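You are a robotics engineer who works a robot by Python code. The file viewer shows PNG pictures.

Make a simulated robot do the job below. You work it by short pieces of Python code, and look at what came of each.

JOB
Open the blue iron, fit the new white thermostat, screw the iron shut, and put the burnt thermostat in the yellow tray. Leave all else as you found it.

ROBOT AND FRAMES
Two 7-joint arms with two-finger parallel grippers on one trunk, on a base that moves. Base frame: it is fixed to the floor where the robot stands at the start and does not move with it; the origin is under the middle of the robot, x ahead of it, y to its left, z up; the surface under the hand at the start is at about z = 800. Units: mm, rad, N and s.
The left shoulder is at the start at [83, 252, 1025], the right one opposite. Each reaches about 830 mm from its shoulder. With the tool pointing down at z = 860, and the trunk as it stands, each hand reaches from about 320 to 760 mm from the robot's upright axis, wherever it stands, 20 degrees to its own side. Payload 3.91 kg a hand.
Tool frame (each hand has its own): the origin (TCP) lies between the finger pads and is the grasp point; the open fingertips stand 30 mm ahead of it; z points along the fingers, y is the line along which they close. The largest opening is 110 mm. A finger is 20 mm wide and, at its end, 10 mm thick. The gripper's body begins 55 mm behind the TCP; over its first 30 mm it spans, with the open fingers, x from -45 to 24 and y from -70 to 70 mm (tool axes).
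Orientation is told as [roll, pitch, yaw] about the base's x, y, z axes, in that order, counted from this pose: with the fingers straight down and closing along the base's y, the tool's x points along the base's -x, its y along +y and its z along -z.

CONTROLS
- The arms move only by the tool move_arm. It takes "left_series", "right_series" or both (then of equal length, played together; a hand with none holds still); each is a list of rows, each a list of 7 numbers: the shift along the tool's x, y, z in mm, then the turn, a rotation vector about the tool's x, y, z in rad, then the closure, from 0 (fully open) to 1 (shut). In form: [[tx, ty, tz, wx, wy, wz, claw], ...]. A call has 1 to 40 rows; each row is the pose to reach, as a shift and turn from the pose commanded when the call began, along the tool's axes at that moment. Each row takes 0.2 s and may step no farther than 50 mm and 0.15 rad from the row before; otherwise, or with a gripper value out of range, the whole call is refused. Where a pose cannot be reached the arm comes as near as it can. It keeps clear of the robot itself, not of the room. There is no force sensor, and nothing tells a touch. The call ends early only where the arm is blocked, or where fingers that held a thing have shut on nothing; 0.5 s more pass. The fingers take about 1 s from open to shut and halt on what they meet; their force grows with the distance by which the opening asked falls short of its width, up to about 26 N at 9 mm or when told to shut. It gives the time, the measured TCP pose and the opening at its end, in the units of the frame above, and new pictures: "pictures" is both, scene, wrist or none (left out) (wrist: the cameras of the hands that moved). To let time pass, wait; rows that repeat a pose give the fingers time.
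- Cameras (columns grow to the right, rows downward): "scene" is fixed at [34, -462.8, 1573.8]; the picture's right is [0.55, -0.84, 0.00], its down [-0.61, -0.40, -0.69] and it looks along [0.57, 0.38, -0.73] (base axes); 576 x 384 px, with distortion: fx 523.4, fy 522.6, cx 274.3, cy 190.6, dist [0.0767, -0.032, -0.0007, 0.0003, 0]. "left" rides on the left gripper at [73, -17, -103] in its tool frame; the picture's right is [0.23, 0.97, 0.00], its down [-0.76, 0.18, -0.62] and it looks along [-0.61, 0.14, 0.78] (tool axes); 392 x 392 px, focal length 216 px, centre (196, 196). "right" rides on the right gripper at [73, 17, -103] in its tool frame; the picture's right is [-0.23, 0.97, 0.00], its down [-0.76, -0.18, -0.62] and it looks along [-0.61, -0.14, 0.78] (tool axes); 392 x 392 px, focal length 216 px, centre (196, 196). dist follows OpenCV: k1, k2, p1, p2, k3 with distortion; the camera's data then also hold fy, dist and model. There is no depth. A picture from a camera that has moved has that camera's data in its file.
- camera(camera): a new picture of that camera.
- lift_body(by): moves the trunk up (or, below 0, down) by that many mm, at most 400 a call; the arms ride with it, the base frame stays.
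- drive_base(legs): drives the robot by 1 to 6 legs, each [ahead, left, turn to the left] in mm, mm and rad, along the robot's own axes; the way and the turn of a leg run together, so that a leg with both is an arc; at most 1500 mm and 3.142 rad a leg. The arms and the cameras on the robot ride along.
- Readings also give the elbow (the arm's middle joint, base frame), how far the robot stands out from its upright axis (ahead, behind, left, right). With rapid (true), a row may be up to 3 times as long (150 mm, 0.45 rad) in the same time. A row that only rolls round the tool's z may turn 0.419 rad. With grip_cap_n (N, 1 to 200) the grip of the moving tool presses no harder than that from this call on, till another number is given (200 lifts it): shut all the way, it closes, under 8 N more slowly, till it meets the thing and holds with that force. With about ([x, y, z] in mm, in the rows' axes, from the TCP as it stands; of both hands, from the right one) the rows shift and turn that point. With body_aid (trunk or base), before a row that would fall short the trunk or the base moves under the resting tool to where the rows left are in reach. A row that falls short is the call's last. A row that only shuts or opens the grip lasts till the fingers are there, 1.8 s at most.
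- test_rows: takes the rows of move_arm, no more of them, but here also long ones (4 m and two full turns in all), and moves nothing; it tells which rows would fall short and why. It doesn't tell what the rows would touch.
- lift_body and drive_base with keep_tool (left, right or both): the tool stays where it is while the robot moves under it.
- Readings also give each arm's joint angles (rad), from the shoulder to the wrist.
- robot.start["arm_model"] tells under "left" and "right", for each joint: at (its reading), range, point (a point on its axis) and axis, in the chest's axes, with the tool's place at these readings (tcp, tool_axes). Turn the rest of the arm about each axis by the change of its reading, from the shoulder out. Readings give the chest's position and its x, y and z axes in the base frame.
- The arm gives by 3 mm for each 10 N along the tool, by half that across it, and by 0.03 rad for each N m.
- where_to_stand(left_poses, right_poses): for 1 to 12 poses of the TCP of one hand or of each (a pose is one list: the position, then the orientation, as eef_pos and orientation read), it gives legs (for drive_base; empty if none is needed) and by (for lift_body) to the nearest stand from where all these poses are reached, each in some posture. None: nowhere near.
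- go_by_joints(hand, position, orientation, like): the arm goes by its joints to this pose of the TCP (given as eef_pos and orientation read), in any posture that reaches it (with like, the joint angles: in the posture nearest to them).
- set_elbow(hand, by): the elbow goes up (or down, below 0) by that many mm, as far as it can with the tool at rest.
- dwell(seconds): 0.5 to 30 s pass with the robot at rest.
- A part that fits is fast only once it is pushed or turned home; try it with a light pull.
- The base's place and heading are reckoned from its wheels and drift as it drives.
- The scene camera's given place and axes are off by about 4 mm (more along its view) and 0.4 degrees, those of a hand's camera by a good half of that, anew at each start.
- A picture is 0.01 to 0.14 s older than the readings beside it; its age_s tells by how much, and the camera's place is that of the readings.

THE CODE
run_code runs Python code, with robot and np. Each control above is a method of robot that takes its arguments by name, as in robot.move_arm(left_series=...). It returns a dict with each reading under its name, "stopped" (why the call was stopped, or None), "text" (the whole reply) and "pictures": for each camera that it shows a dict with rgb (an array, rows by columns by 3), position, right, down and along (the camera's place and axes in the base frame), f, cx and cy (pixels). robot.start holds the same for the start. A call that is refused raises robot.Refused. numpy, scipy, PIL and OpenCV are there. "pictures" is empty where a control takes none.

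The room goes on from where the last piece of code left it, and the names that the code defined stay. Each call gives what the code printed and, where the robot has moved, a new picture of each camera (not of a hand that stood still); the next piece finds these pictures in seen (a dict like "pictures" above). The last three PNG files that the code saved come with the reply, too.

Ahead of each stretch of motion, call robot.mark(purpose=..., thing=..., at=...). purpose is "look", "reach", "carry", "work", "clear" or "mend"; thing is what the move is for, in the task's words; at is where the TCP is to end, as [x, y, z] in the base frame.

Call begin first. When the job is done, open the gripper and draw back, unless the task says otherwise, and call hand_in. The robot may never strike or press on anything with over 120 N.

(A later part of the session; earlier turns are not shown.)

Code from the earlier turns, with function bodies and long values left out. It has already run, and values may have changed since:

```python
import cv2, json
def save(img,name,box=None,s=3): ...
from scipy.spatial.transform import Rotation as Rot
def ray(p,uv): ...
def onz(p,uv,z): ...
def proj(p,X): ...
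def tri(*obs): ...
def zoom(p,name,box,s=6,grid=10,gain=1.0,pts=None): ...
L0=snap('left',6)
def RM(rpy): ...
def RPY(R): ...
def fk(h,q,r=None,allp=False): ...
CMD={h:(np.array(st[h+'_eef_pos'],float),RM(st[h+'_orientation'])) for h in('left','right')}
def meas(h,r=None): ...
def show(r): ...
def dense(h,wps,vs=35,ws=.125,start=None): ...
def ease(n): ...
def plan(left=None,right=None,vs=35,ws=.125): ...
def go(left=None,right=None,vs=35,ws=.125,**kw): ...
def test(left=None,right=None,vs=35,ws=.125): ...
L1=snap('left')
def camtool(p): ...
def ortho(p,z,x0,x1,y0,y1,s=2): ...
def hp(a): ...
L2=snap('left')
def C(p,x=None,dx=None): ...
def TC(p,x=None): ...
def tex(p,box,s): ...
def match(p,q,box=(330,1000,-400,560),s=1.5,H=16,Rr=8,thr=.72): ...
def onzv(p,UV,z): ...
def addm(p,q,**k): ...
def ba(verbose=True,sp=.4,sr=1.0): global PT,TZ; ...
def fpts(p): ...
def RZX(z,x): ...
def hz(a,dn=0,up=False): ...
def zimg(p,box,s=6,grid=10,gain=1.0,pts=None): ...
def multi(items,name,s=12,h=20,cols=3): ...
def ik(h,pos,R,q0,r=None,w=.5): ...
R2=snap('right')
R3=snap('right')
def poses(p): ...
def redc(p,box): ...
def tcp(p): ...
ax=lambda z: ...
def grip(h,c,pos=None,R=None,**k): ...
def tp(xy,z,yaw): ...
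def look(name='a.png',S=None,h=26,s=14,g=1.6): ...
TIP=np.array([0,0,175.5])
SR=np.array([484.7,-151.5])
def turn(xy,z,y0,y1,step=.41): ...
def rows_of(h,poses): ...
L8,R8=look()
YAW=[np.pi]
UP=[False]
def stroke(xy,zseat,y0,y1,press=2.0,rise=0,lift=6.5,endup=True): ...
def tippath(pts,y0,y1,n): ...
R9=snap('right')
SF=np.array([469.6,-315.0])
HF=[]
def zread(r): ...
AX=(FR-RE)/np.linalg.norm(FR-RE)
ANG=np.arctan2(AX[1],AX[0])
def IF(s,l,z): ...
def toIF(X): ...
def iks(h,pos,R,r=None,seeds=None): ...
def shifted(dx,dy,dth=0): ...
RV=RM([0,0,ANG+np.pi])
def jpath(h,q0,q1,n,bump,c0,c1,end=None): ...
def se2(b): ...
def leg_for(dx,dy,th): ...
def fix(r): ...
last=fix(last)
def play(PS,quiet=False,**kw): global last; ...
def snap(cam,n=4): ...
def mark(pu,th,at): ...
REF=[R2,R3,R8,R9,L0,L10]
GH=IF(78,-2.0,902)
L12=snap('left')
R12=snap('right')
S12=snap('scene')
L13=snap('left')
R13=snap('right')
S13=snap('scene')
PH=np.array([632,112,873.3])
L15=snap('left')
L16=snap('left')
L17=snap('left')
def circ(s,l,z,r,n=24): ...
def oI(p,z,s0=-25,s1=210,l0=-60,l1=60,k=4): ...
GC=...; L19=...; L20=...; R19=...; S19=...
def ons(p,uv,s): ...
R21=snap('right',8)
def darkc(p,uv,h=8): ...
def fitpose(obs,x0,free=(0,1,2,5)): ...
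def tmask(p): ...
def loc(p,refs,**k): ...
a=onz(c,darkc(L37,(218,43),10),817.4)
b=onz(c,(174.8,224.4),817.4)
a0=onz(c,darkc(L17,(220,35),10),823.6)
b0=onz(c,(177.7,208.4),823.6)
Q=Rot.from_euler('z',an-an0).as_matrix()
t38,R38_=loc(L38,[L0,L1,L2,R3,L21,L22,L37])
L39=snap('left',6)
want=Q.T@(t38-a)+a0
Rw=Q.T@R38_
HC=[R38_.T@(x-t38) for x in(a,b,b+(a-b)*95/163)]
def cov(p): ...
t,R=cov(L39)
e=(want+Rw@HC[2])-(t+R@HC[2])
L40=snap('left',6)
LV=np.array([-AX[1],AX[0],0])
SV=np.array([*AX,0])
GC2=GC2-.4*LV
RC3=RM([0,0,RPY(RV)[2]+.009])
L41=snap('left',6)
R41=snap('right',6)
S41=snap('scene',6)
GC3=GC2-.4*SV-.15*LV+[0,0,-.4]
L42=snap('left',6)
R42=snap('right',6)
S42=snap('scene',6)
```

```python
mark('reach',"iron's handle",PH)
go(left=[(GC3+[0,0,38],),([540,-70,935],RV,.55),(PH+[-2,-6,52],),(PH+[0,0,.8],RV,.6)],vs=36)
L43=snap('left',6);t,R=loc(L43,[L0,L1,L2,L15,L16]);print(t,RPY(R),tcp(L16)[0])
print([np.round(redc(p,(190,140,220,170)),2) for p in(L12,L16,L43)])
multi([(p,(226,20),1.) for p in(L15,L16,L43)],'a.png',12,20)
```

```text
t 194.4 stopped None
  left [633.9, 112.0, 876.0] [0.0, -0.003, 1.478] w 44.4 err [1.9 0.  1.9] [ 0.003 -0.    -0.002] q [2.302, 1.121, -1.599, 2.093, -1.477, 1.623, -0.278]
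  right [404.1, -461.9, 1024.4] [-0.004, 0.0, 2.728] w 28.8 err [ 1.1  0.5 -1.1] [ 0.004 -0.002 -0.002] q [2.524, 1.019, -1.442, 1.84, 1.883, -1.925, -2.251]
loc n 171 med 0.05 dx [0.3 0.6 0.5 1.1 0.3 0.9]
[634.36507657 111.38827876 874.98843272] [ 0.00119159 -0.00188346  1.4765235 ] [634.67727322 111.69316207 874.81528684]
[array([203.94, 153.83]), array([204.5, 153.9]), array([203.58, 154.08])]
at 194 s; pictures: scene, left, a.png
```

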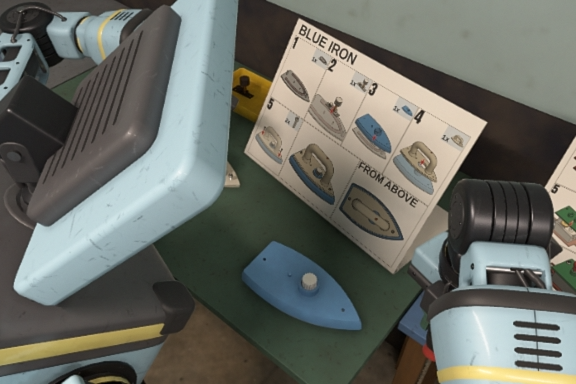

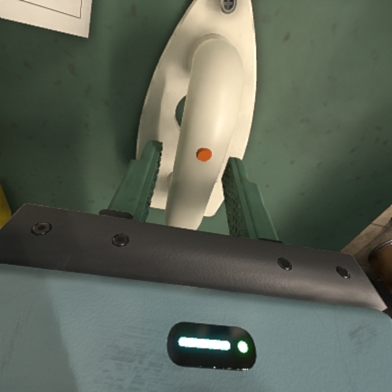

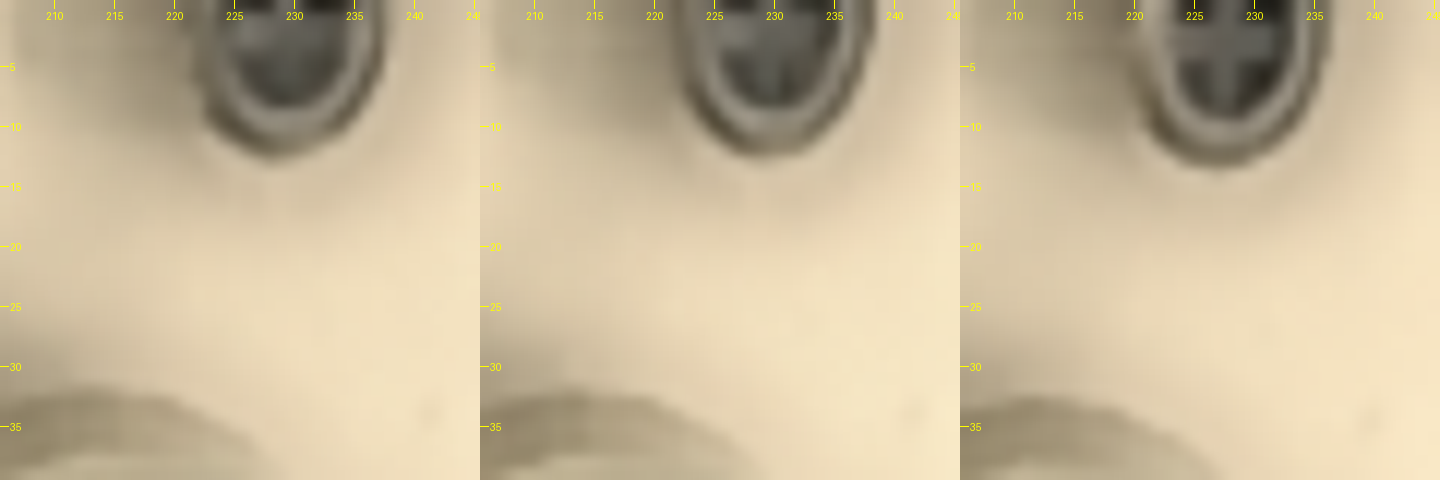

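```python
PH2=PH+[0.2,0.2,.8]
play({'left':[(PH2,RV,.7),(PH2,RV,1.)]},quiet=True)
L44=snap('left',6);t44,R44_=loc(L44,[L0,L1,L2,L15,L16]);print(t44,RPY(R44_),last['left_width'])
mark('carry',"iron's handle",GH)
PS=[(PH2+[0,0,z],RV,1.) for z in(2,5,9,14,21)]
T_,f_=dense('left',[(PH2+[-8,-15,60],),([560,-30,962],),(GH+[12,30,60],),(GH+[0,0,48],),(GH+[0,0,31],)],vs=32,start=PS[-1][:2])
PS+=[f_(s) for s in ease(int(T_+2.4))]
play({'left':PS})
L45=snap('left',6);R45=snap('right',6);S45=snap('scene',6);loc(L45,REF+[L12,L13]);loc(R45,REF+[R21])
t12,R12_=tcp(L12);t15,R15_=tcp(L15)
HH=[R44_.T@(t15+R15_@(R12_.T@(x-t12))-t44) for x in(IF(163.3,-.3,823.6),IF(0.3,-.2,823.6),IF(78,-.25,823.6))]
def han(p):
    t,R=tcp(p);print('handle front/rear/mid',[toIF(t+R@x) for x in HH],RPY(R));return t,R
han(L45);print([(R12_.T@(x-t12)).round(2) for x in(IF(163.3,-.3,823.6),IF(0.3,-.2,823.6))],np.round(HH,2))
print([np.round(redc(p,(190,140,220,170)),2) for p in(L13,L44,L45)])
multi([(p,(226,20),1.2) for p in(L13,L44,L45)],'a.png',12,20)
zoom(S45,'b.png',(225,205,380,345),8,gain=1.4)
```

```text
loc n 187 med 0.05 dx [-0.4 -0.8 -0.2  1.1  1.2  1. ]
[634.9632819  111.68585752 874.92863351] [ 0.00085027 -0.00233695  1.47689792] 26.2
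t 199.7 stopped None
  left [477.2, -229.7, 933.3] [0.001, -0.003, 1.478] w 26.2 err [ 1.5 -0.2  0.3] [ 0.003  0.001 -0.002] q [2.442, 0.028, -1.578, 1.564, -1.299, 1.576, 0.284]
  right [404.4, -461.7, 1024.4] [-0.004, 0.0, 2.728] w 28.8 err [ 1.4  0.7 -1.1] [ 0.004 -0.002 -0.002] q [2.525, 1.019, -1.44, 1.84, 1.885, -1.927, -2.25]
loc n 147 med 0.15 dx [ 0.1 -0.3  0.7  0.9 -0.4  0.6]
loc n 82 med 0.05 dx [ 0.  -1.3  0.3  0.2 -1.8  1.5]
handle front/rear/mid [array([165. ,  -1.1, 855.2]), array([  2. ,  -0.8, 855. ]), array([ 79.7,  -0.9, 855.1])] [ 0.0017794  -0.00268566  1.47625976]
[array([86.3 ,  0.38, 76.54]), array([-76.7 ,  -0.04,  77.56])] [[ 86.18   0.21  76.92]
 [-76.82   0.47  77.62]
 [  0.88   0.34  77.29]]
[array([203.93, 153.72]), array([203.62, 154.05]), array([203.67, 154.  ])]
at 200 s; pictures: scene, left, a.png, b.png
```

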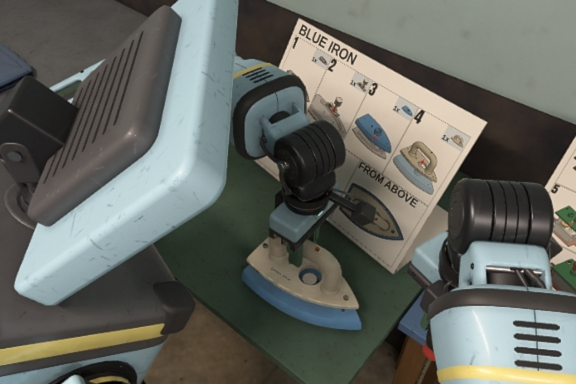

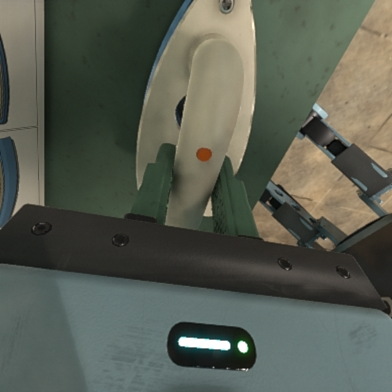

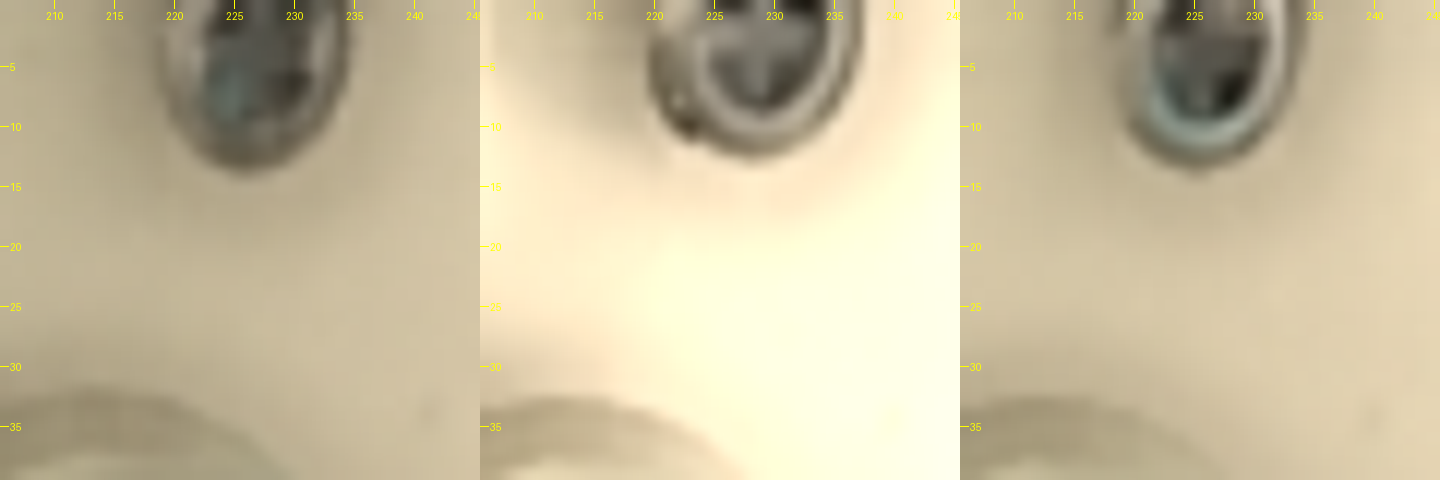

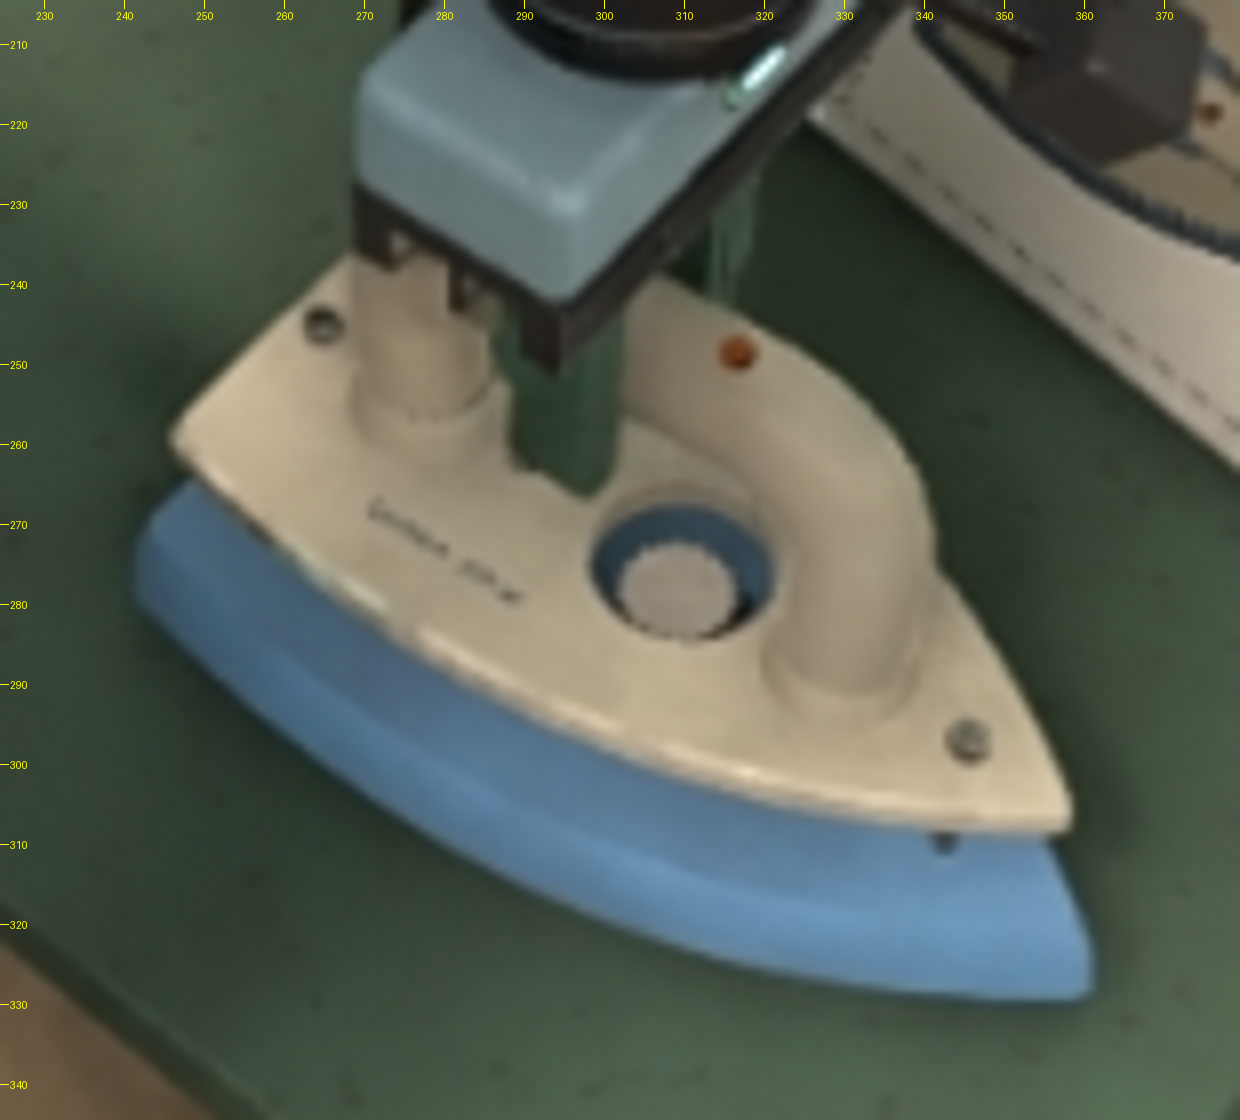

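```python
HH=[x+[0,-.45,0] for x in HH]
def heads(S,Rr,dz):
    out=[]
    for s in(163.3,0.2):
        X=IF(s,0,833.4+dz);us=darkc(S,proj(C(S),X)[0],4);ur=darkc(Rr,proj(C(Rr),X)[0],6) if s>100 else None
        out.append((toIF(onz(C(S),us,X[2])),None if ur is None else toIF(onz(C(Rr),ur,X[2]))))
    print('heads',out)
t,R=han(L45);heads(S45,R45,31.5)
e=IF(78,-.25,823.6)-(t+R@HH[2]);GH2=CMD['left'][0]+e;print(GH2-GH);RH2=RM([0,0,RPY(RV)[2]+.002])
play({'left':[(GH2+[0,0,z],RH2,1.) for z in(28,22,17,14.5)]})
L46=snap('left',6);R46=snap('right',6);S46=snap('scene',6);loc(L46,REF+[L12,L13]);loc(R46,REF+[R21])
t,R=han(L46);heads(S46,R46,(t+R@HH[2])[2]-823.6)
```

```text
handle front/rear/mid [array([165. ,  -0.6, 855.2]), array([  2. ,  -0.3, 855. ]), array([ 79.7,  -0.5, 855.1])] [ 0.0017794  -0.00268566  1.47625976]
heads [(array([165.4,  -2.9, 864.9]), array([165.5,  -1.3, 864.9])), (array([ -1.7,   0.5, 864.9]), None)]
[ 0.36610349  1.66578395 -0.47863602]
t 200.9 stopped None
  left [477.5, -228.0, 914.8] [0.0, -0.003, 1.478] w 26.2 err [ 1.4 -0.2 -1.2] [ 0.003 -0.    -0.004] q [2.416, 0.037, -1.597, 1.588, -1.325, 1.553, 0.295]
  right [404.2, -461.9, 1024.3] [-0.004, 0.0, 2.728] w 28.8 err [ 1.2  0.5 -1.2] [ 0.004 -0.002 -0.002] q [2.525, 1.019, -1.44, 1.84, 1.885, -1.927, -2.25]
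loc n 147 med 0.13 dx [ 1.1  0.1 -0.2  0.1  0.   2. ]
loc n 95 med 0.06 dx [-0.4 -1.4 -0.1 -0.4 -0.4  1.8]
handle front/rear/mid [array([162.5,  -0.8, 838.4]), array([ -0.5,  -0.5, 838.3]), array([ 77.2,  -0.7, 838.3])] [ 0.00067115 -0.00362837  1.47610883]
heads [(array([163.1,  -3. , 848.1]), array([163. ,  -1.5, 848.1])), (array([ -1.8,  -0.4, 848.1]), None)]
at 201 s; pictures: scene, left
```

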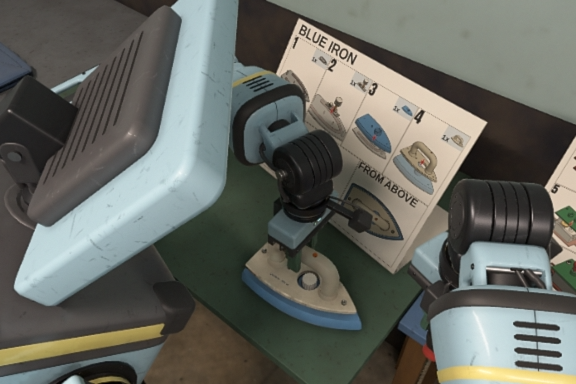

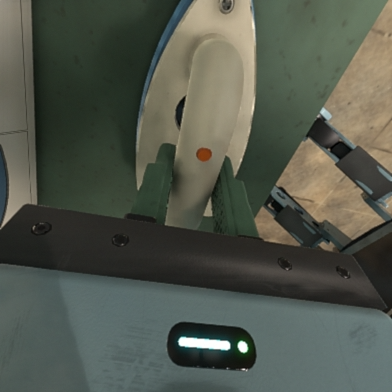

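```python
t13,R13_=loc(L13,REF+[L12]);print([toIF(t13+R13_@(R12_.T@(x-t12))) for x in(IF(163.3,-.3,823.6),IF(0.3,-.2,823.6))]);heads(S13,R13,t13[2]-t12[2])
GH2=GH2+.65*SV+.5*LV;RH2=RM([0,0,RPY(RV)[2]+.004])
mark('work',"iron's handle",GH2)
play({'left':[(GH2+[0,0,z],RH2,1.) for z in(14,12.5,11,9.5,8,6.5)]})
L47=snap('left',6);R47=snap('right',6);S47=snap('scene',6);loc(L47,REF+[L12,L13]);loc(R47,REF+[R21])
t,R=han(L47);heads(S47,R47,(t+R@HH[2])[2]-823.6)
multi([(L46,(226,14),1.2),(R46,(82,127),1.2),(S46,(264,252),1.5),(S46,(344,303),1.3),(L47,(226,14),1.2),(R47,(82,127),1.2),(S47,(264,252),1.5),(S47,(344,303),1.3)],'a.png',13,14,4)
```

```text
loc n 96 med 0.06 dx [ 0.3  0.6  0.5 -0.1 -0.2  1.1]
[array([164.1,  -0.2, 871.5]), array([  1.1,  -0.1, 871.5])]
heads [(array([164.2,  -1.7, 881.3]), array([164.8,   0.1, 881.3])), (array([ -4.8,   1.2, 881.3]), None)]
t 202.5 stopped None
  left [477.7, -228.5, 907.6] [0.0, -0.003, 1.485] w 26.2 err [ 1.2  0.  -0.4] [ 0.003 -0.     0.001] q [2.405, 0.033, -1.607, 1.592, -1.337, 1.541, 0.305]
  right [404.2, -461.9, 1024.3] [-0.004, 0.0, 2.728] w 28.8 err [ 1.2  0.5 -1.2] [ 0.004 -0.002 -0.002] q [2.525, 1.019, -1.44, 1.84, 1.885, -1.927, -2.25]
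loc n 161 med 0.07 dx [ 0.   1.   0.3 -0.2 -0.8  1.4]
loc n 87 med 0.07 dx [-0.4 -1.2 -0.1  0.2 -0.3  2. ]
handle front/rear/mid [array([163.4,  -0.2, 830.1]), array([  0.4,  -1.3, 830. ]), array([ 78.1,  -0.8, 830.1])] [-0.00008904 -0.00361648  1.48460081]
heads [(array([164.3,  -2. , 839.9]), array([163.9,  -1. , 839.9])), (array([ -3.1,  -0.4, 839.9]), None)]
at 202 s; pictures: scene, left, a.png
```

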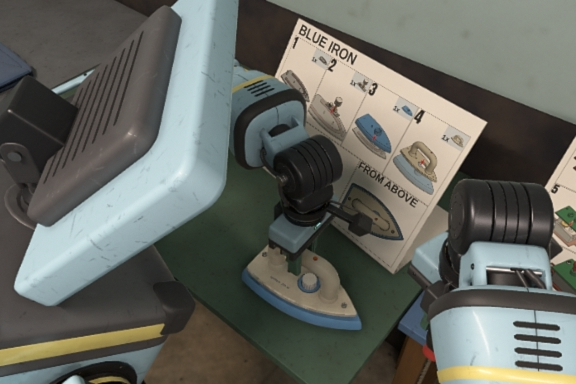

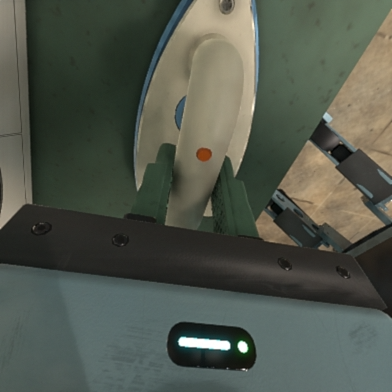

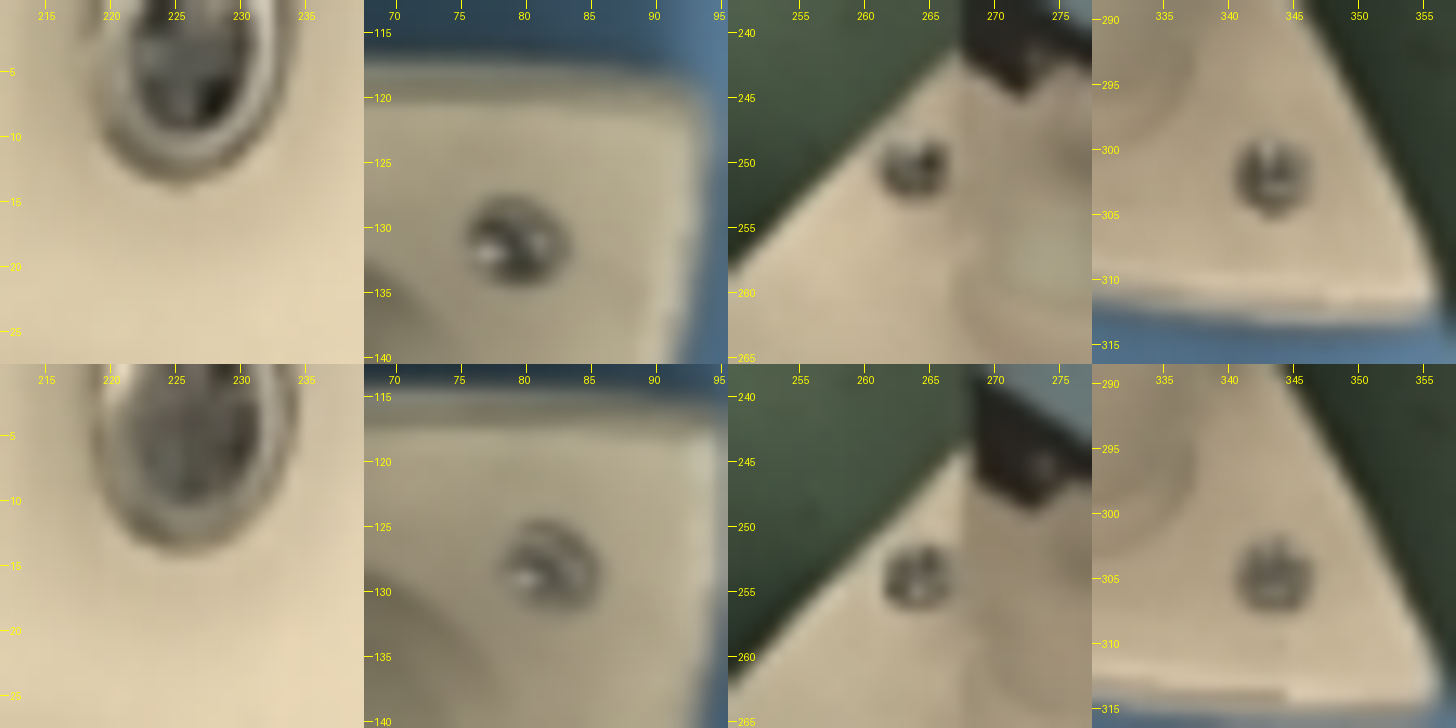

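```python
GH2=GH2+.6*LV;RH2=RM([0,0,RPY(RV)[2]-.001])
play({'left':[(GH2+[0,0,z],RH2,1.) for z in(6,4.5,3,1.5,0,-1.2)]})
L48=snap('left',6);R48=snap('right',6);S48=snap('scene',6);loc(L48,REF+[L12,L13]);loc(R48,REF+[R21])
t,R=han(L48);heads(S48,R48,3);loc(R12,REF+[R21]);heads(S12,R12,3)
multi([(L12,(226,14),1.2),(R12,(84,125),1.2),(S12,(264,254),1.5),(S12,(344,305),1.3),(L48,(226,14),1.2),(R48,(84,125),1.2),(S48,(264,254),1.5),(S48,(344,305),1.3)],'a.png',13,14,4)
```

```text
t 203.8 stopped None
  left [478.7, -228.1, 900.8] [0.002, -0.004, 1.478] w 26.2 err [1.6 0.5 0.5] [ 0.004  0.002 -0.001] q [2.393, 0.037, -1.616, 1.593, -1.347, 1.532, 0.297]
  right [404.1, -461.8, 1024.4] [-0.004, 0.0, 2.728] w 28.8 err [ 1.1  0.6 -1.1] [ 0.004 -0.002 -0.002] q [2.525, 1.019, -1.44, 1.84, 1.885, -1.927, -2.25]
loc n 157 med 0.06 dx [ 0.8  0.5  1.   1.  -0.2  2.6]
loc n 90 med 0.06 dx [-0.3 -1.5  0.  -0.2 -1.   1.6]
handle front/rear/mid [array([162.8,   0.7, 823.7]), array([ -0.2,   0.9, 823.7]), array([ 77.5,   0.8, 823.7])] [ 0.00097782 -0.00441988  1.47670156]
heads [(array([163.6,  -1.2, 836.4]), array([163.2,  -0.2, 836.4])), (array([ -3.5,   0.7, 836.4]), None)]
loc n 83 med 0.05 dx [-1.1  0.1  0.  -1.5 -2.5 -0.9]
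heads [(array([163.6,  -1.1, 836.4]), array([163. ,  -0.7, 836.4])), (array([ -5.8,   1.2, 836.4]), None)]
at 204 s; pictures: scene, left, a.png
```

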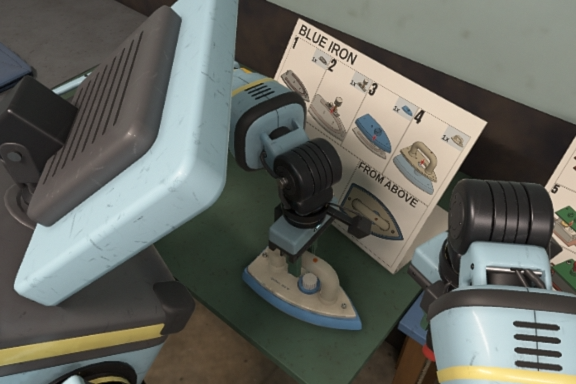

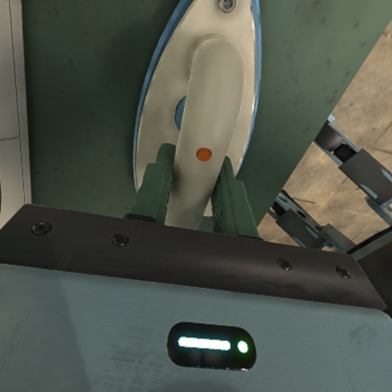

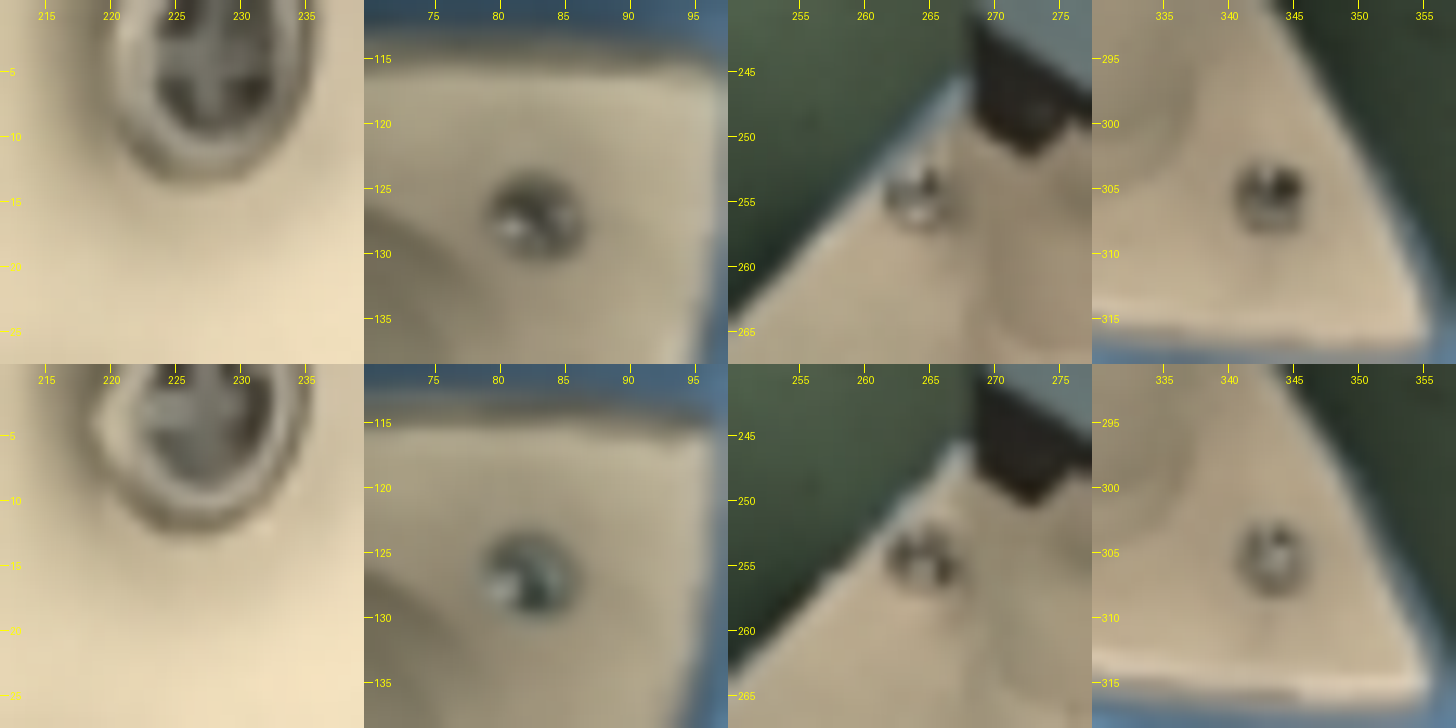

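```python
GH2=GH2-.8*LV+.4*SV
play({'left':[(GH2+[0,0,z],RH2,1.) for z in(.5,-.6)]})
L49=snap('left',6);R49=snap('right',6);S49=snap('scene',6);loc(L49,REF+[L12,L13]);loc(R49,REF+[R21])
t,R=han(L49)
def shift(p,q,box):
    a=np.asarray(p['rgb'],np.float32);b=np.asarray(q['rgb'],np.float32)
    f=lambda x:np.log(x[...,2]+8)-np.log(x[...,0]+8)
    a=cv2.resize(f(a)[box[1]:box[3],box[0]:box[2]],None,fx=10,fy=10,interpolation=cv2.INTER_CUBIC);b=cv2.resize(f(b)[box[1]-3:box[3]+3,box[0]-3:box[2]+3],None,fx=10,fy=10,interpolation=cv2.INTER_CUBIC)
    m=cv2.matchTemplate(b,a,cv2.TM_CCOEFF_NORMED);i=np.unravel_index(m.argmax(),m.shape);return (i[1]-30)/10,(i[0]-30)/10
for p in(S48,S49): print(shift(S12,p,(335,310,366,334)),shift(S12,p,(237,258,262,292)))
multi([(L12,(195,40),1.2),(L49,(195,40),1.2),(R12,(80,130),1.4),(R49,(80,130),1.4)],'a.png',5,72,2)
```

```text
t 204.5 stopped None
  left [478.2, -228.5, 900.9] [-0.0, -0.005, 1.478] w 26.2 err [ 1.9  0.4 -0. ] [ 0.005 -0.    -0.001] q [2.393, 0.035, -1.616, 1.593, -1.347, 1.534, 0.297]
  right [404.1, -461.9, 1024.4] [-0.004, 0.0, 2.728] w 28.8 err [ 1.1  0.5 -1.1] [ 0.004 -0.002 -0.002] q [2.525, 1.019, -1.44, 1.84, 1.885, -1.927, -2.25]
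loc n 163 med 0.07 dx [ 1.1  0.5  1.   1.9 -1.2  2.2]
loc n 88 med 0.06 dx [-0.2 -1.6 -0.1 -0.7 -0.9  1.5]
handle front/rear/mid [array([163.3,   0.1, 823.7]), array([  0.3,   0.4, 823.7]), array([ 78. ,   0.3, 823.7])] [ 0.00009724 -0.00412518  1.47624593]
(np.float64(0.0), np.float64(-0.7)) (np.float64(0.3), np.float64(-0.8))
(np.float64(0.1), np.float64(-0.4)) (np.float64(0.4), np.float64(-0.4))
at 204 s; pictures: scene, a.png
```

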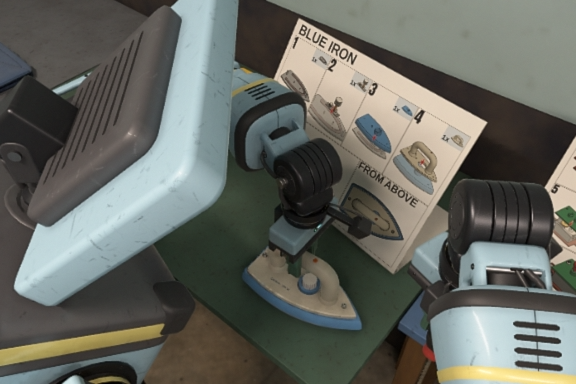

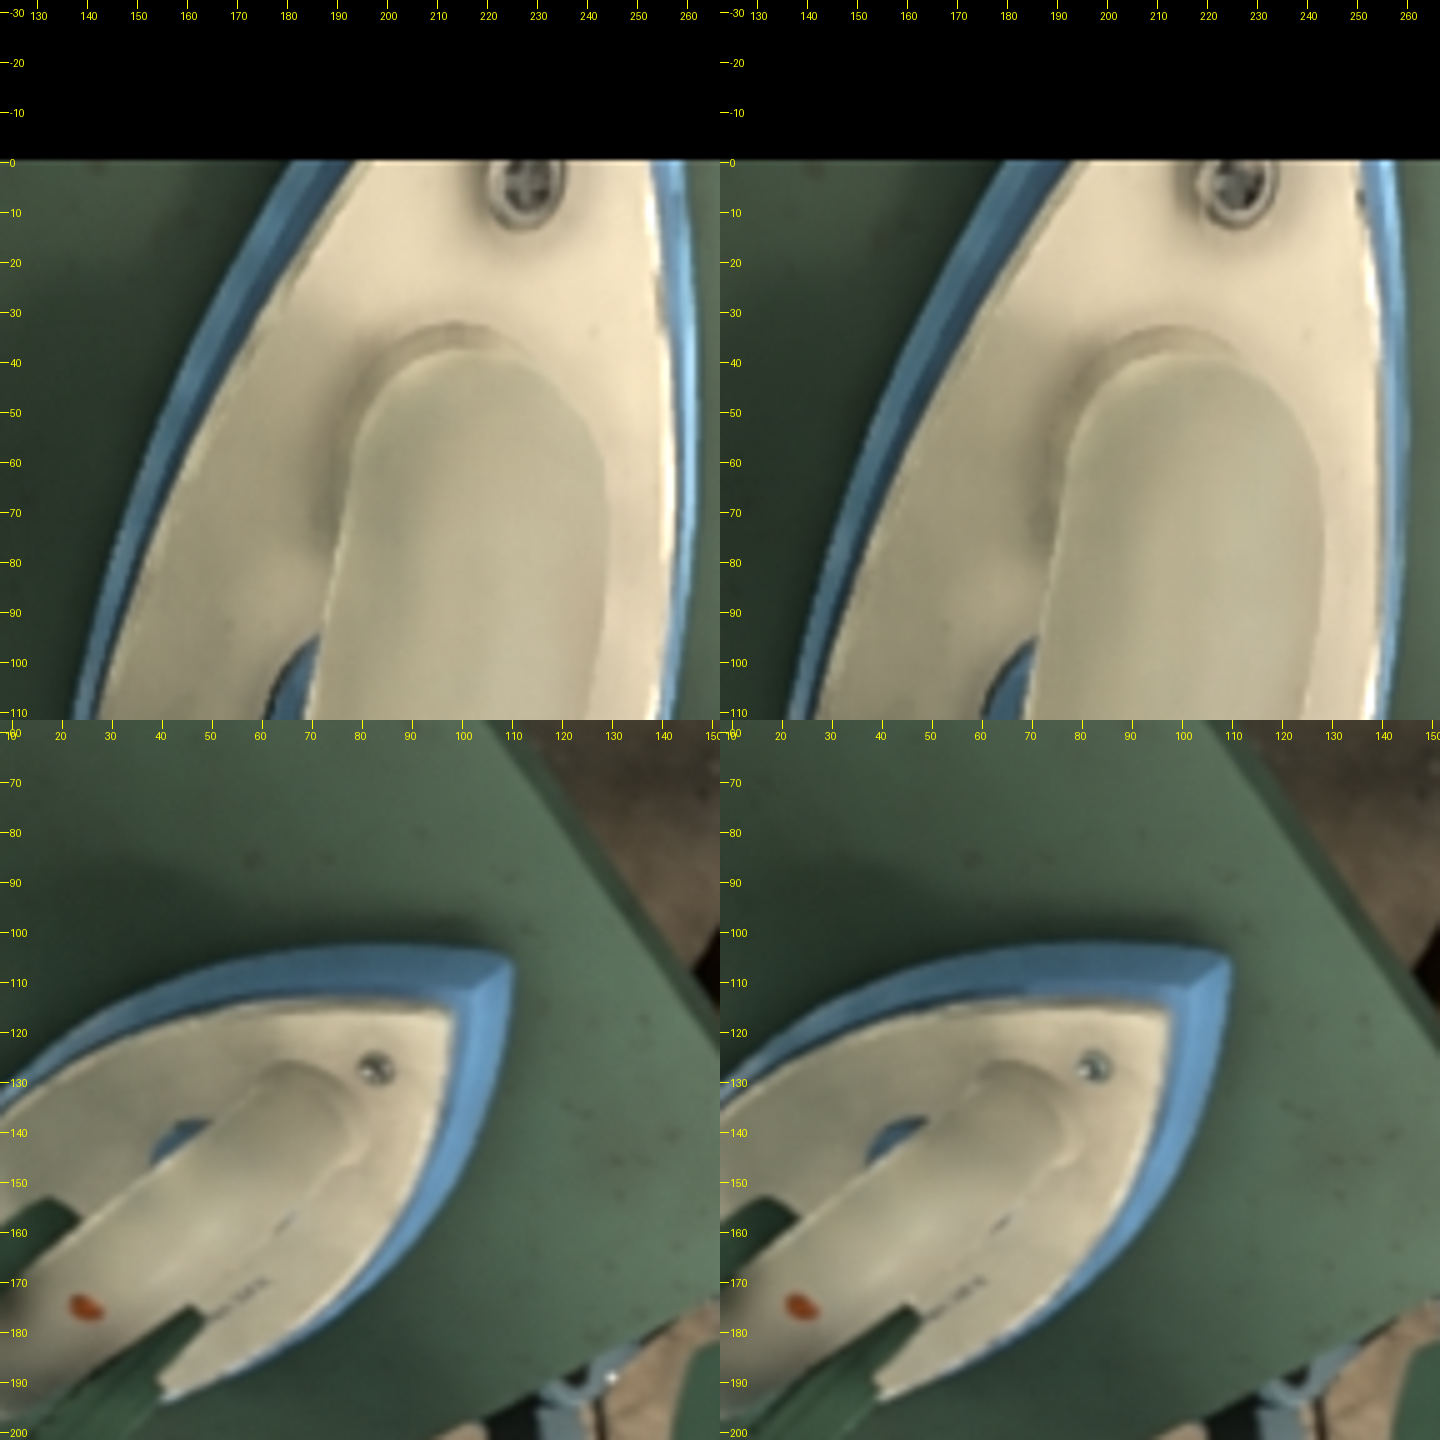

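```python
GH2=GH2-.6*LV
play({'left':[(GH2+[0,0,z],RH2,1.) for z in(0,-.6)]},quiet=True)
p=snap('left',6);s=snap('scene',6);loc(p,REF+[L12,L13]);t,R=han(p);print(shift(S12,s,(335,310,366,334)),shift(S12,s,(237,258,262,292)))
if abs(toIF(t+R@HH[2])[1]+.25)<.45:
    mark('clear',"iron's handle",GH2+[0,0,40])
    play({'left':[(GH2+[0,0,-.6],RH2,c) for c in(.79,.74,.6)]})
    L50=snap('left',6);R50=snap('right',6);S50=snap('scene',6);loc(L50,REF+[L12,L13])
    print(toIF(onz(C(L50),redc(L50,(190,140,220,170)),906.8)),toIF(onz(C(L12),redc(L12,(190,140,220,170)),906.8)));print(shift(S12,S50,(335,310,366,334)),shift(S12,S50,(237,258,262,292)))
for y in(np.pi-.41,np.pi-.1,-np.pi/2-.41):
  for xy in(SF,SR):
    print(y,iks('right',tp(xy,836,y)[0],RM([0,0,y]),None,[[2.6,.6,-1.6,1.7,1.9,-1.7,.9-y]]))
```

```text
loc n 161 med 0.06 dx [ 0.8  0.5  0.9  1.  -0.5  2.6]
handle front/rear/mid [array([163.1,   0.3, 823.6]), array([  0.1,   0.5, 823.7]), array([ 77.8,   0.4, 823.7])] [ 0.00117978 -0.00456587  1.47640838]
(np.float64(0.0), np.float64(-0.5)) (np.float64(0.3), np.float64(-0.6))
2.731592653589793 [array([ 2.59,  0.65, -1.57,  1.84,  1.97, -1.73, -1.92])]
2.731592653589793 [array([ 2.62,  0.24, -1.54,  1.75,  2.03, -1.63, -1.61])]
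3.041592653589793 [array([ 2.59,  0.65, -1.57,  1.84,  1.97, -1.73, -2.23])]
3.041592653589793 [array([ 2.62,  0.24, -1.54,  1.75,  2.03, -1.63, -1.92])]
-1.9807963267948965 [array([ 2.59,  0.65, -1.57,  1.84,  1.97, -1.73,  2.79])]
-1.9807963267948965 [array([ 2.88,  0.21, -1.83,  1.75,  2.25, -1.4 ,  2.95])]
at 205 s; pictures: scene
```

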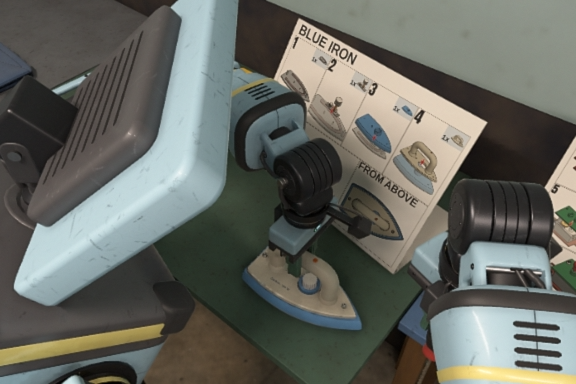

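```python
GH2=GH2-.55*LV
play({'left':[(GH2+[0,0,z],RH2,1.) for z in(1.0,-.5)]},quiet=True)
p=snap('left',6);s=snap('scene',6);loc(p,REF+[L12,L13]);t,R=han(p);print(shift(S12,s,(335,310,366,334)),shift(S12,s,(237,258,262,292)))
if abs(toIF(t+R@HH[2])[1]+.25)<.6:
    mark('clear',"iron's handle",GH2+[0,0,40])
    play({'left':[(GH2+[0,0,-.5],RH2,c) for c in(.79,.74,.6)]})
    L50=snap('left',6);R50=snap('right',6);S50=snap('scene',6);loc(L50,REF+[L12,L13])
    print(toIF(onz(C(L50),redc(L50,(190,140,220,170)),906.8)),toIF(onz(C(L12),redc(L12,(190,140,220,170)),906.8)));print(shift(S12,S50,(335,310,366,334)),shift(S12,S50,(237,258,262,292)))
```

```text
loc n 152 med 0.07 dx [ 0.7 -0.6  0.6  0.5  1.3  1.5]
handle front/rear/mid [array([163.3,  -1. , 823.7]), array([  0.3,  -0.6, 823.7]), array([ 78. ,  -0.8, 823.7])] [-0.00166914 -0.003962    1.47534008]
(np.float64(-0.1), np.float64(-0.1)) (np.float64(-0.1), np.float64(0.2))
t 206.5 stopped None
  left [477.8, -229.2, 902.3] [-0.002, -0.005, 1.478] w 43.7 err [ 2.7 -0.4  1.3] [ 0.005 -0.002 -0.001] q [2.393, 0.033, -1.616, 1.597, -1.349, 1.532, 0.302]
  right [404.2, -461.8, 1024.4] [-0.004, 0.0, 2.728] w 28.8 err [ 1.2  0.6 -1.1] [ 0.004 -0.002 -0.002] q [2.525, 1.019, -1.44, 1.84, 1.885, -1.927, -2.25]
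loc n 132 med 0.07 dx [ 0.8 -0.4  0.5 -0.2  1.3  1.4]
[102.6  -1.  906.8] [103.3  -0.4 906.8]
(np.float64(-0.2), np.float64(-0.1)) (np.float64(-0.2), np.float64(0.1))
at 207 s; pictures: scene, left
```

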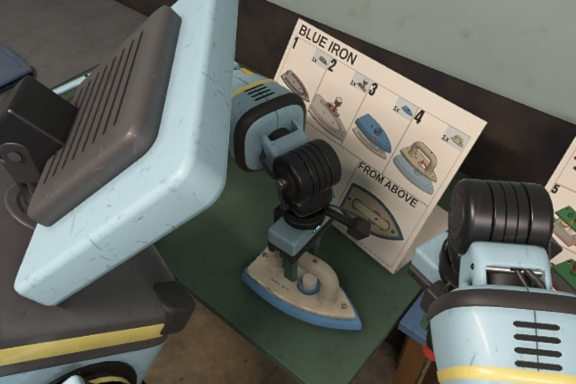

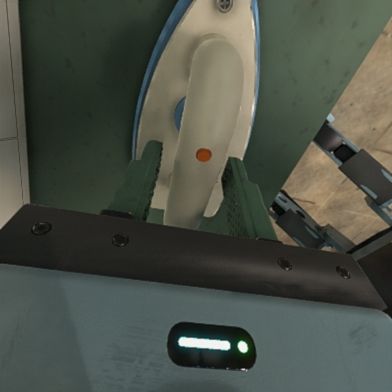

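```python
RO=hz(ANG,.5,True);PO=IF(-42,0,852)
WL=[(GH2+[0,4,42],None,.55),(IF(-10,0,935),hz(ANG,1.15,True),0),(PO,RO,0)]
test(left=WL+[(IF(-22,0,830),)])
Y1=np.pi+.3
for xy in(SF,SR):
    pl=plan(left=WL,vs=150,ws=.4)['left']
    pr=[(*CMD['right'],1.)]*len(pl)+[(*tp(xy,850,Y1),1.)]+[(*tp(xy,833,y),1.) for y in np.linspace(Y1,Y1-1.5*np.pi,12)]
    pl+=[pl[-1]]*(len(pr)-len(pl))
    print(robot.test_rows(left_series=rows_of('left',pl),right_series=rows_of('right',pr))['text'])
oI(L50,838,150,176,-13,13,25).save('a.png');oI(L12,838,150,176,-13,13,25).save('b.png')
```

```text
13 every row is in reach
every row is in reach
every row is in reach
at 207 s; pictures: scene, a.png, b.png
```

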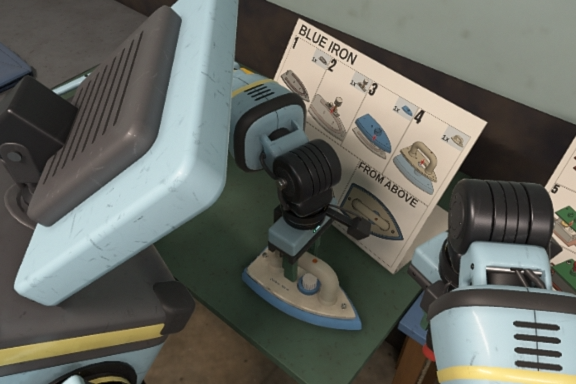

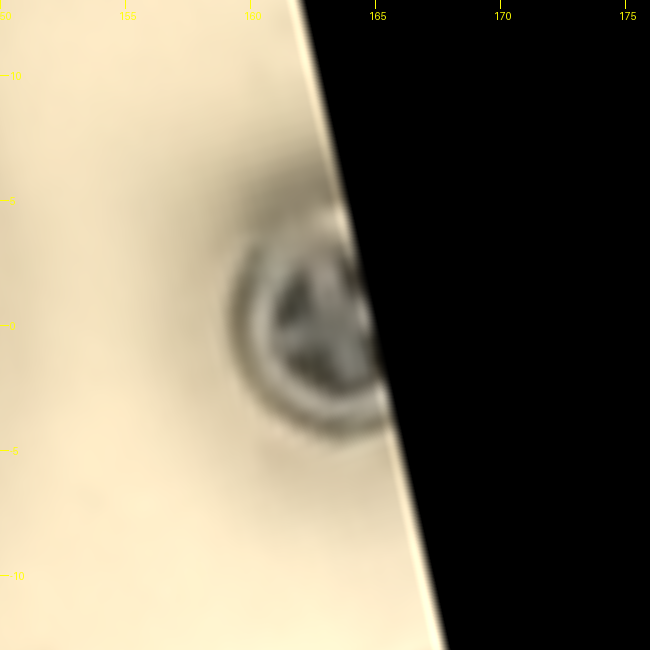

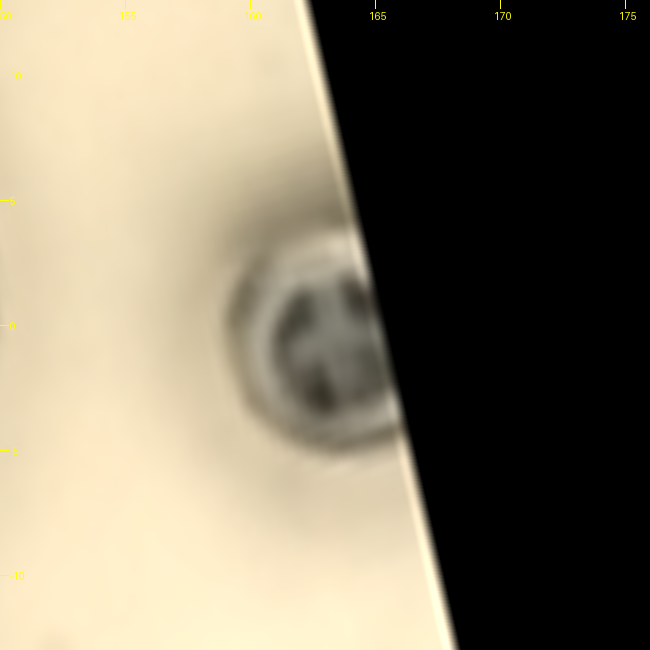

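```python
Y1=np.pi+.2;Y0=Y1-1.5*np.pi
SF2=np.array([469.0,-314.9])
pl=plan(left=WL)['left'];pr=plan(right=[(tp(SF2+[-8,-18],852,Y1)[0],RM([0,0,Y1-.08])),tp(SF2,843,Y1)],vs=30)['right']
k=7;pr=[(*CMD['right'],1.)]*k+pr;n=max(len(pl),len(pr));pl+=[pl[-1]]*(n-len(pl));pr+=[pr[-1]]*(n-len(pr))
print([round(np.linalg.norm((a[0]+a[1]@[85,-17,-115]-b[0])[:2])) for a,b in zip(pl,pr)])
mark('carry','screwdriver',pr[-1][0])
play({'left':pl,'right':pr})
RREF=[R8,R2,R9,R3,HF[4][1]]
def rl(pr=True):
    r=snap('right',4);t,R=loc(r,RREF,pr=False);x=t+R@TIP
    ye=Rot.from_matrix(R@CMD['right'][1].T).as_rotvec()
    if pr: print('tip',x.round(2),'cmd',(CMD['right'][0]+CMD['right'][1]@TIP).round(1),'rot err',(ye*1000).round(1),'w',last['right_width'])
    return r,x
R51,x=rl();L51=snap('left',6)
multi([(R51,(197,105),1.3),(L51,proj(C(L51),IF(0,0,836))[0],1.4)],'a.png',14,22)
```

```text
[169, 173, 203, 245, 287, 315, 339, 347, 342, 333, 319, 298, 277, 266]
t 209.8 stopped None
  left [490.4, -109.5, 853.2] [-0.001, 1.063, 1.48] w 110.0 err [1.8 0.7 1.2] [ 0.008 -0.001  0.001] q [1.833, 0.932, -1.517, 2.4, -2.231, 0.546, 0.419]
  right [469.6, -315.5, 1019.2] [-0.007, 0.007, -2.94] w 28.8 err [ 0.6 -0.6  0.7] [ 0.008 -0.005  0.002] q [2.464, 0.634, -1.388, 1.824, 1.902, -1.841, -2.498]
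tip [ 471.75 -313.69  841.05] cmd [ 469.  -314.9  843. ] rot err [ 6.6 -5.3  1.6] w 28.8
at 210 s; pictures: scene, right, left, a.png
```

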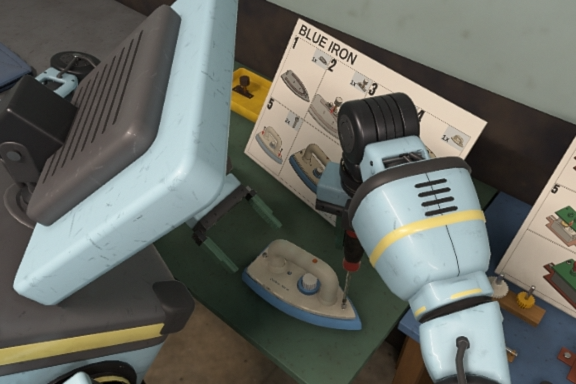

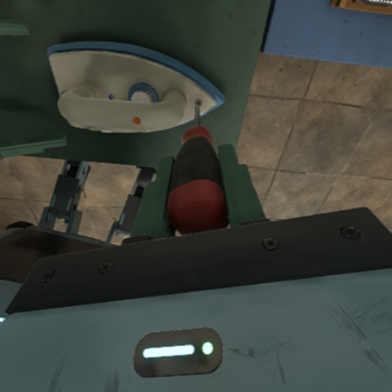

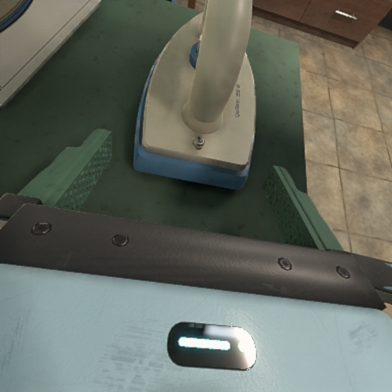

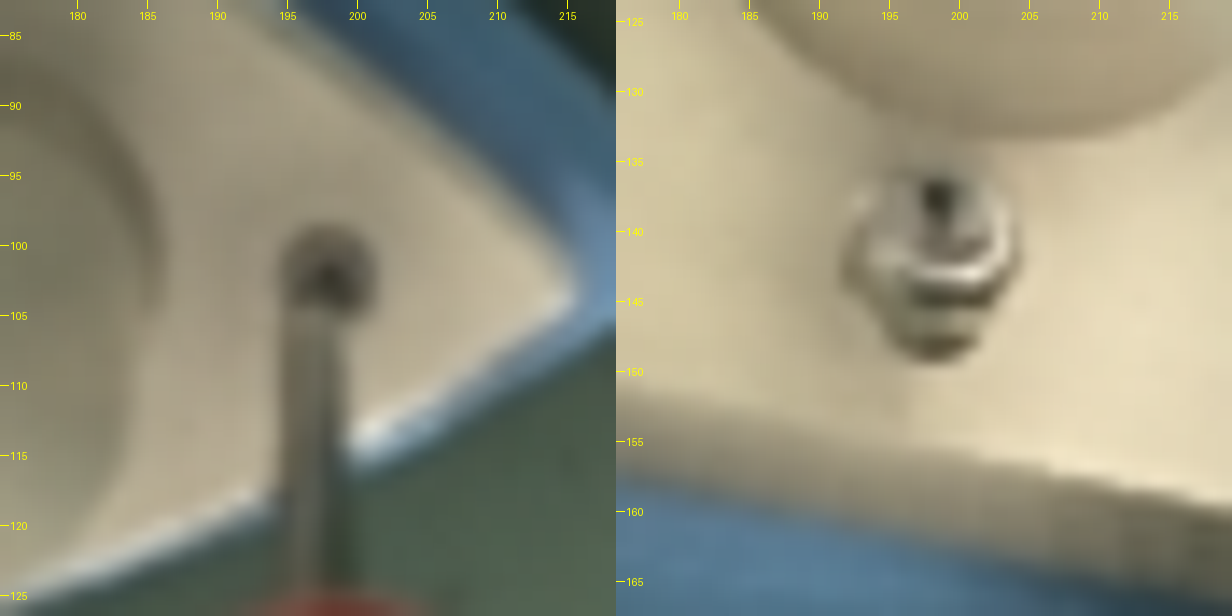

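```python
SF2=SF2+[-1.2,-1.2]
def stroke2(xy,zseat,y0,y1,press=2.3,lift=7.5,zo=1.0,drop=.53):
    cur=YAW[0];PS=[];zseat+=zo
    if not UP[0]: PS+=[(*tp(xy,zseat+lift*k,cur),1.) for k in(.6,1)]
    if abs(cur-y0)>1e-3: PS+=turn(xy,zseat+lift,cur,y0)
    zp=zseat-press-drop/2
    PS+=[(*tp(xy,z,y0),1.) for z in(zseat+3,zseat-.3,zp)]+turn(xy,zp,y0,y1)
    play({'right':PS},quiet=True);YAW[0]=y1;UP[0]=False
    r,x=rl();return r,x,snap('left'),snap('scene')
YAW[0]=Y1;UP[0]=True
mark('work','nose screw',tp(SF2,834,0)[0])
TF=[]
TF.append(stroke2(SF2,835.2,Y1,Y0))
if TF[-1][1][2]<835.6 and np.linalg.norm(TF[-1][1][:2]-[470,-314.7])<1.5: TF.append(stroke2(SF2,TF[-1][1][2],Y1,Y0))
multi([(h[3],(344,303),1.3) for h in TF]+[(h[0],(197,105),1.3) for h in TF],'a.png',12,16,4)
```

```text
tip [ 469.37 -314.36  834.69] cmd [ 467.8 -316.1  833.6] rot err [ 5.1 -6.7  2.2] w 28.8
tip [ 469.45 -314.38  834.23] cmd [ 467.8 -316.1  833.1] rot err [ 6.5 -3.4 -6. ] w 28.8
at 220 s; pictures: scene, right, a.png
```

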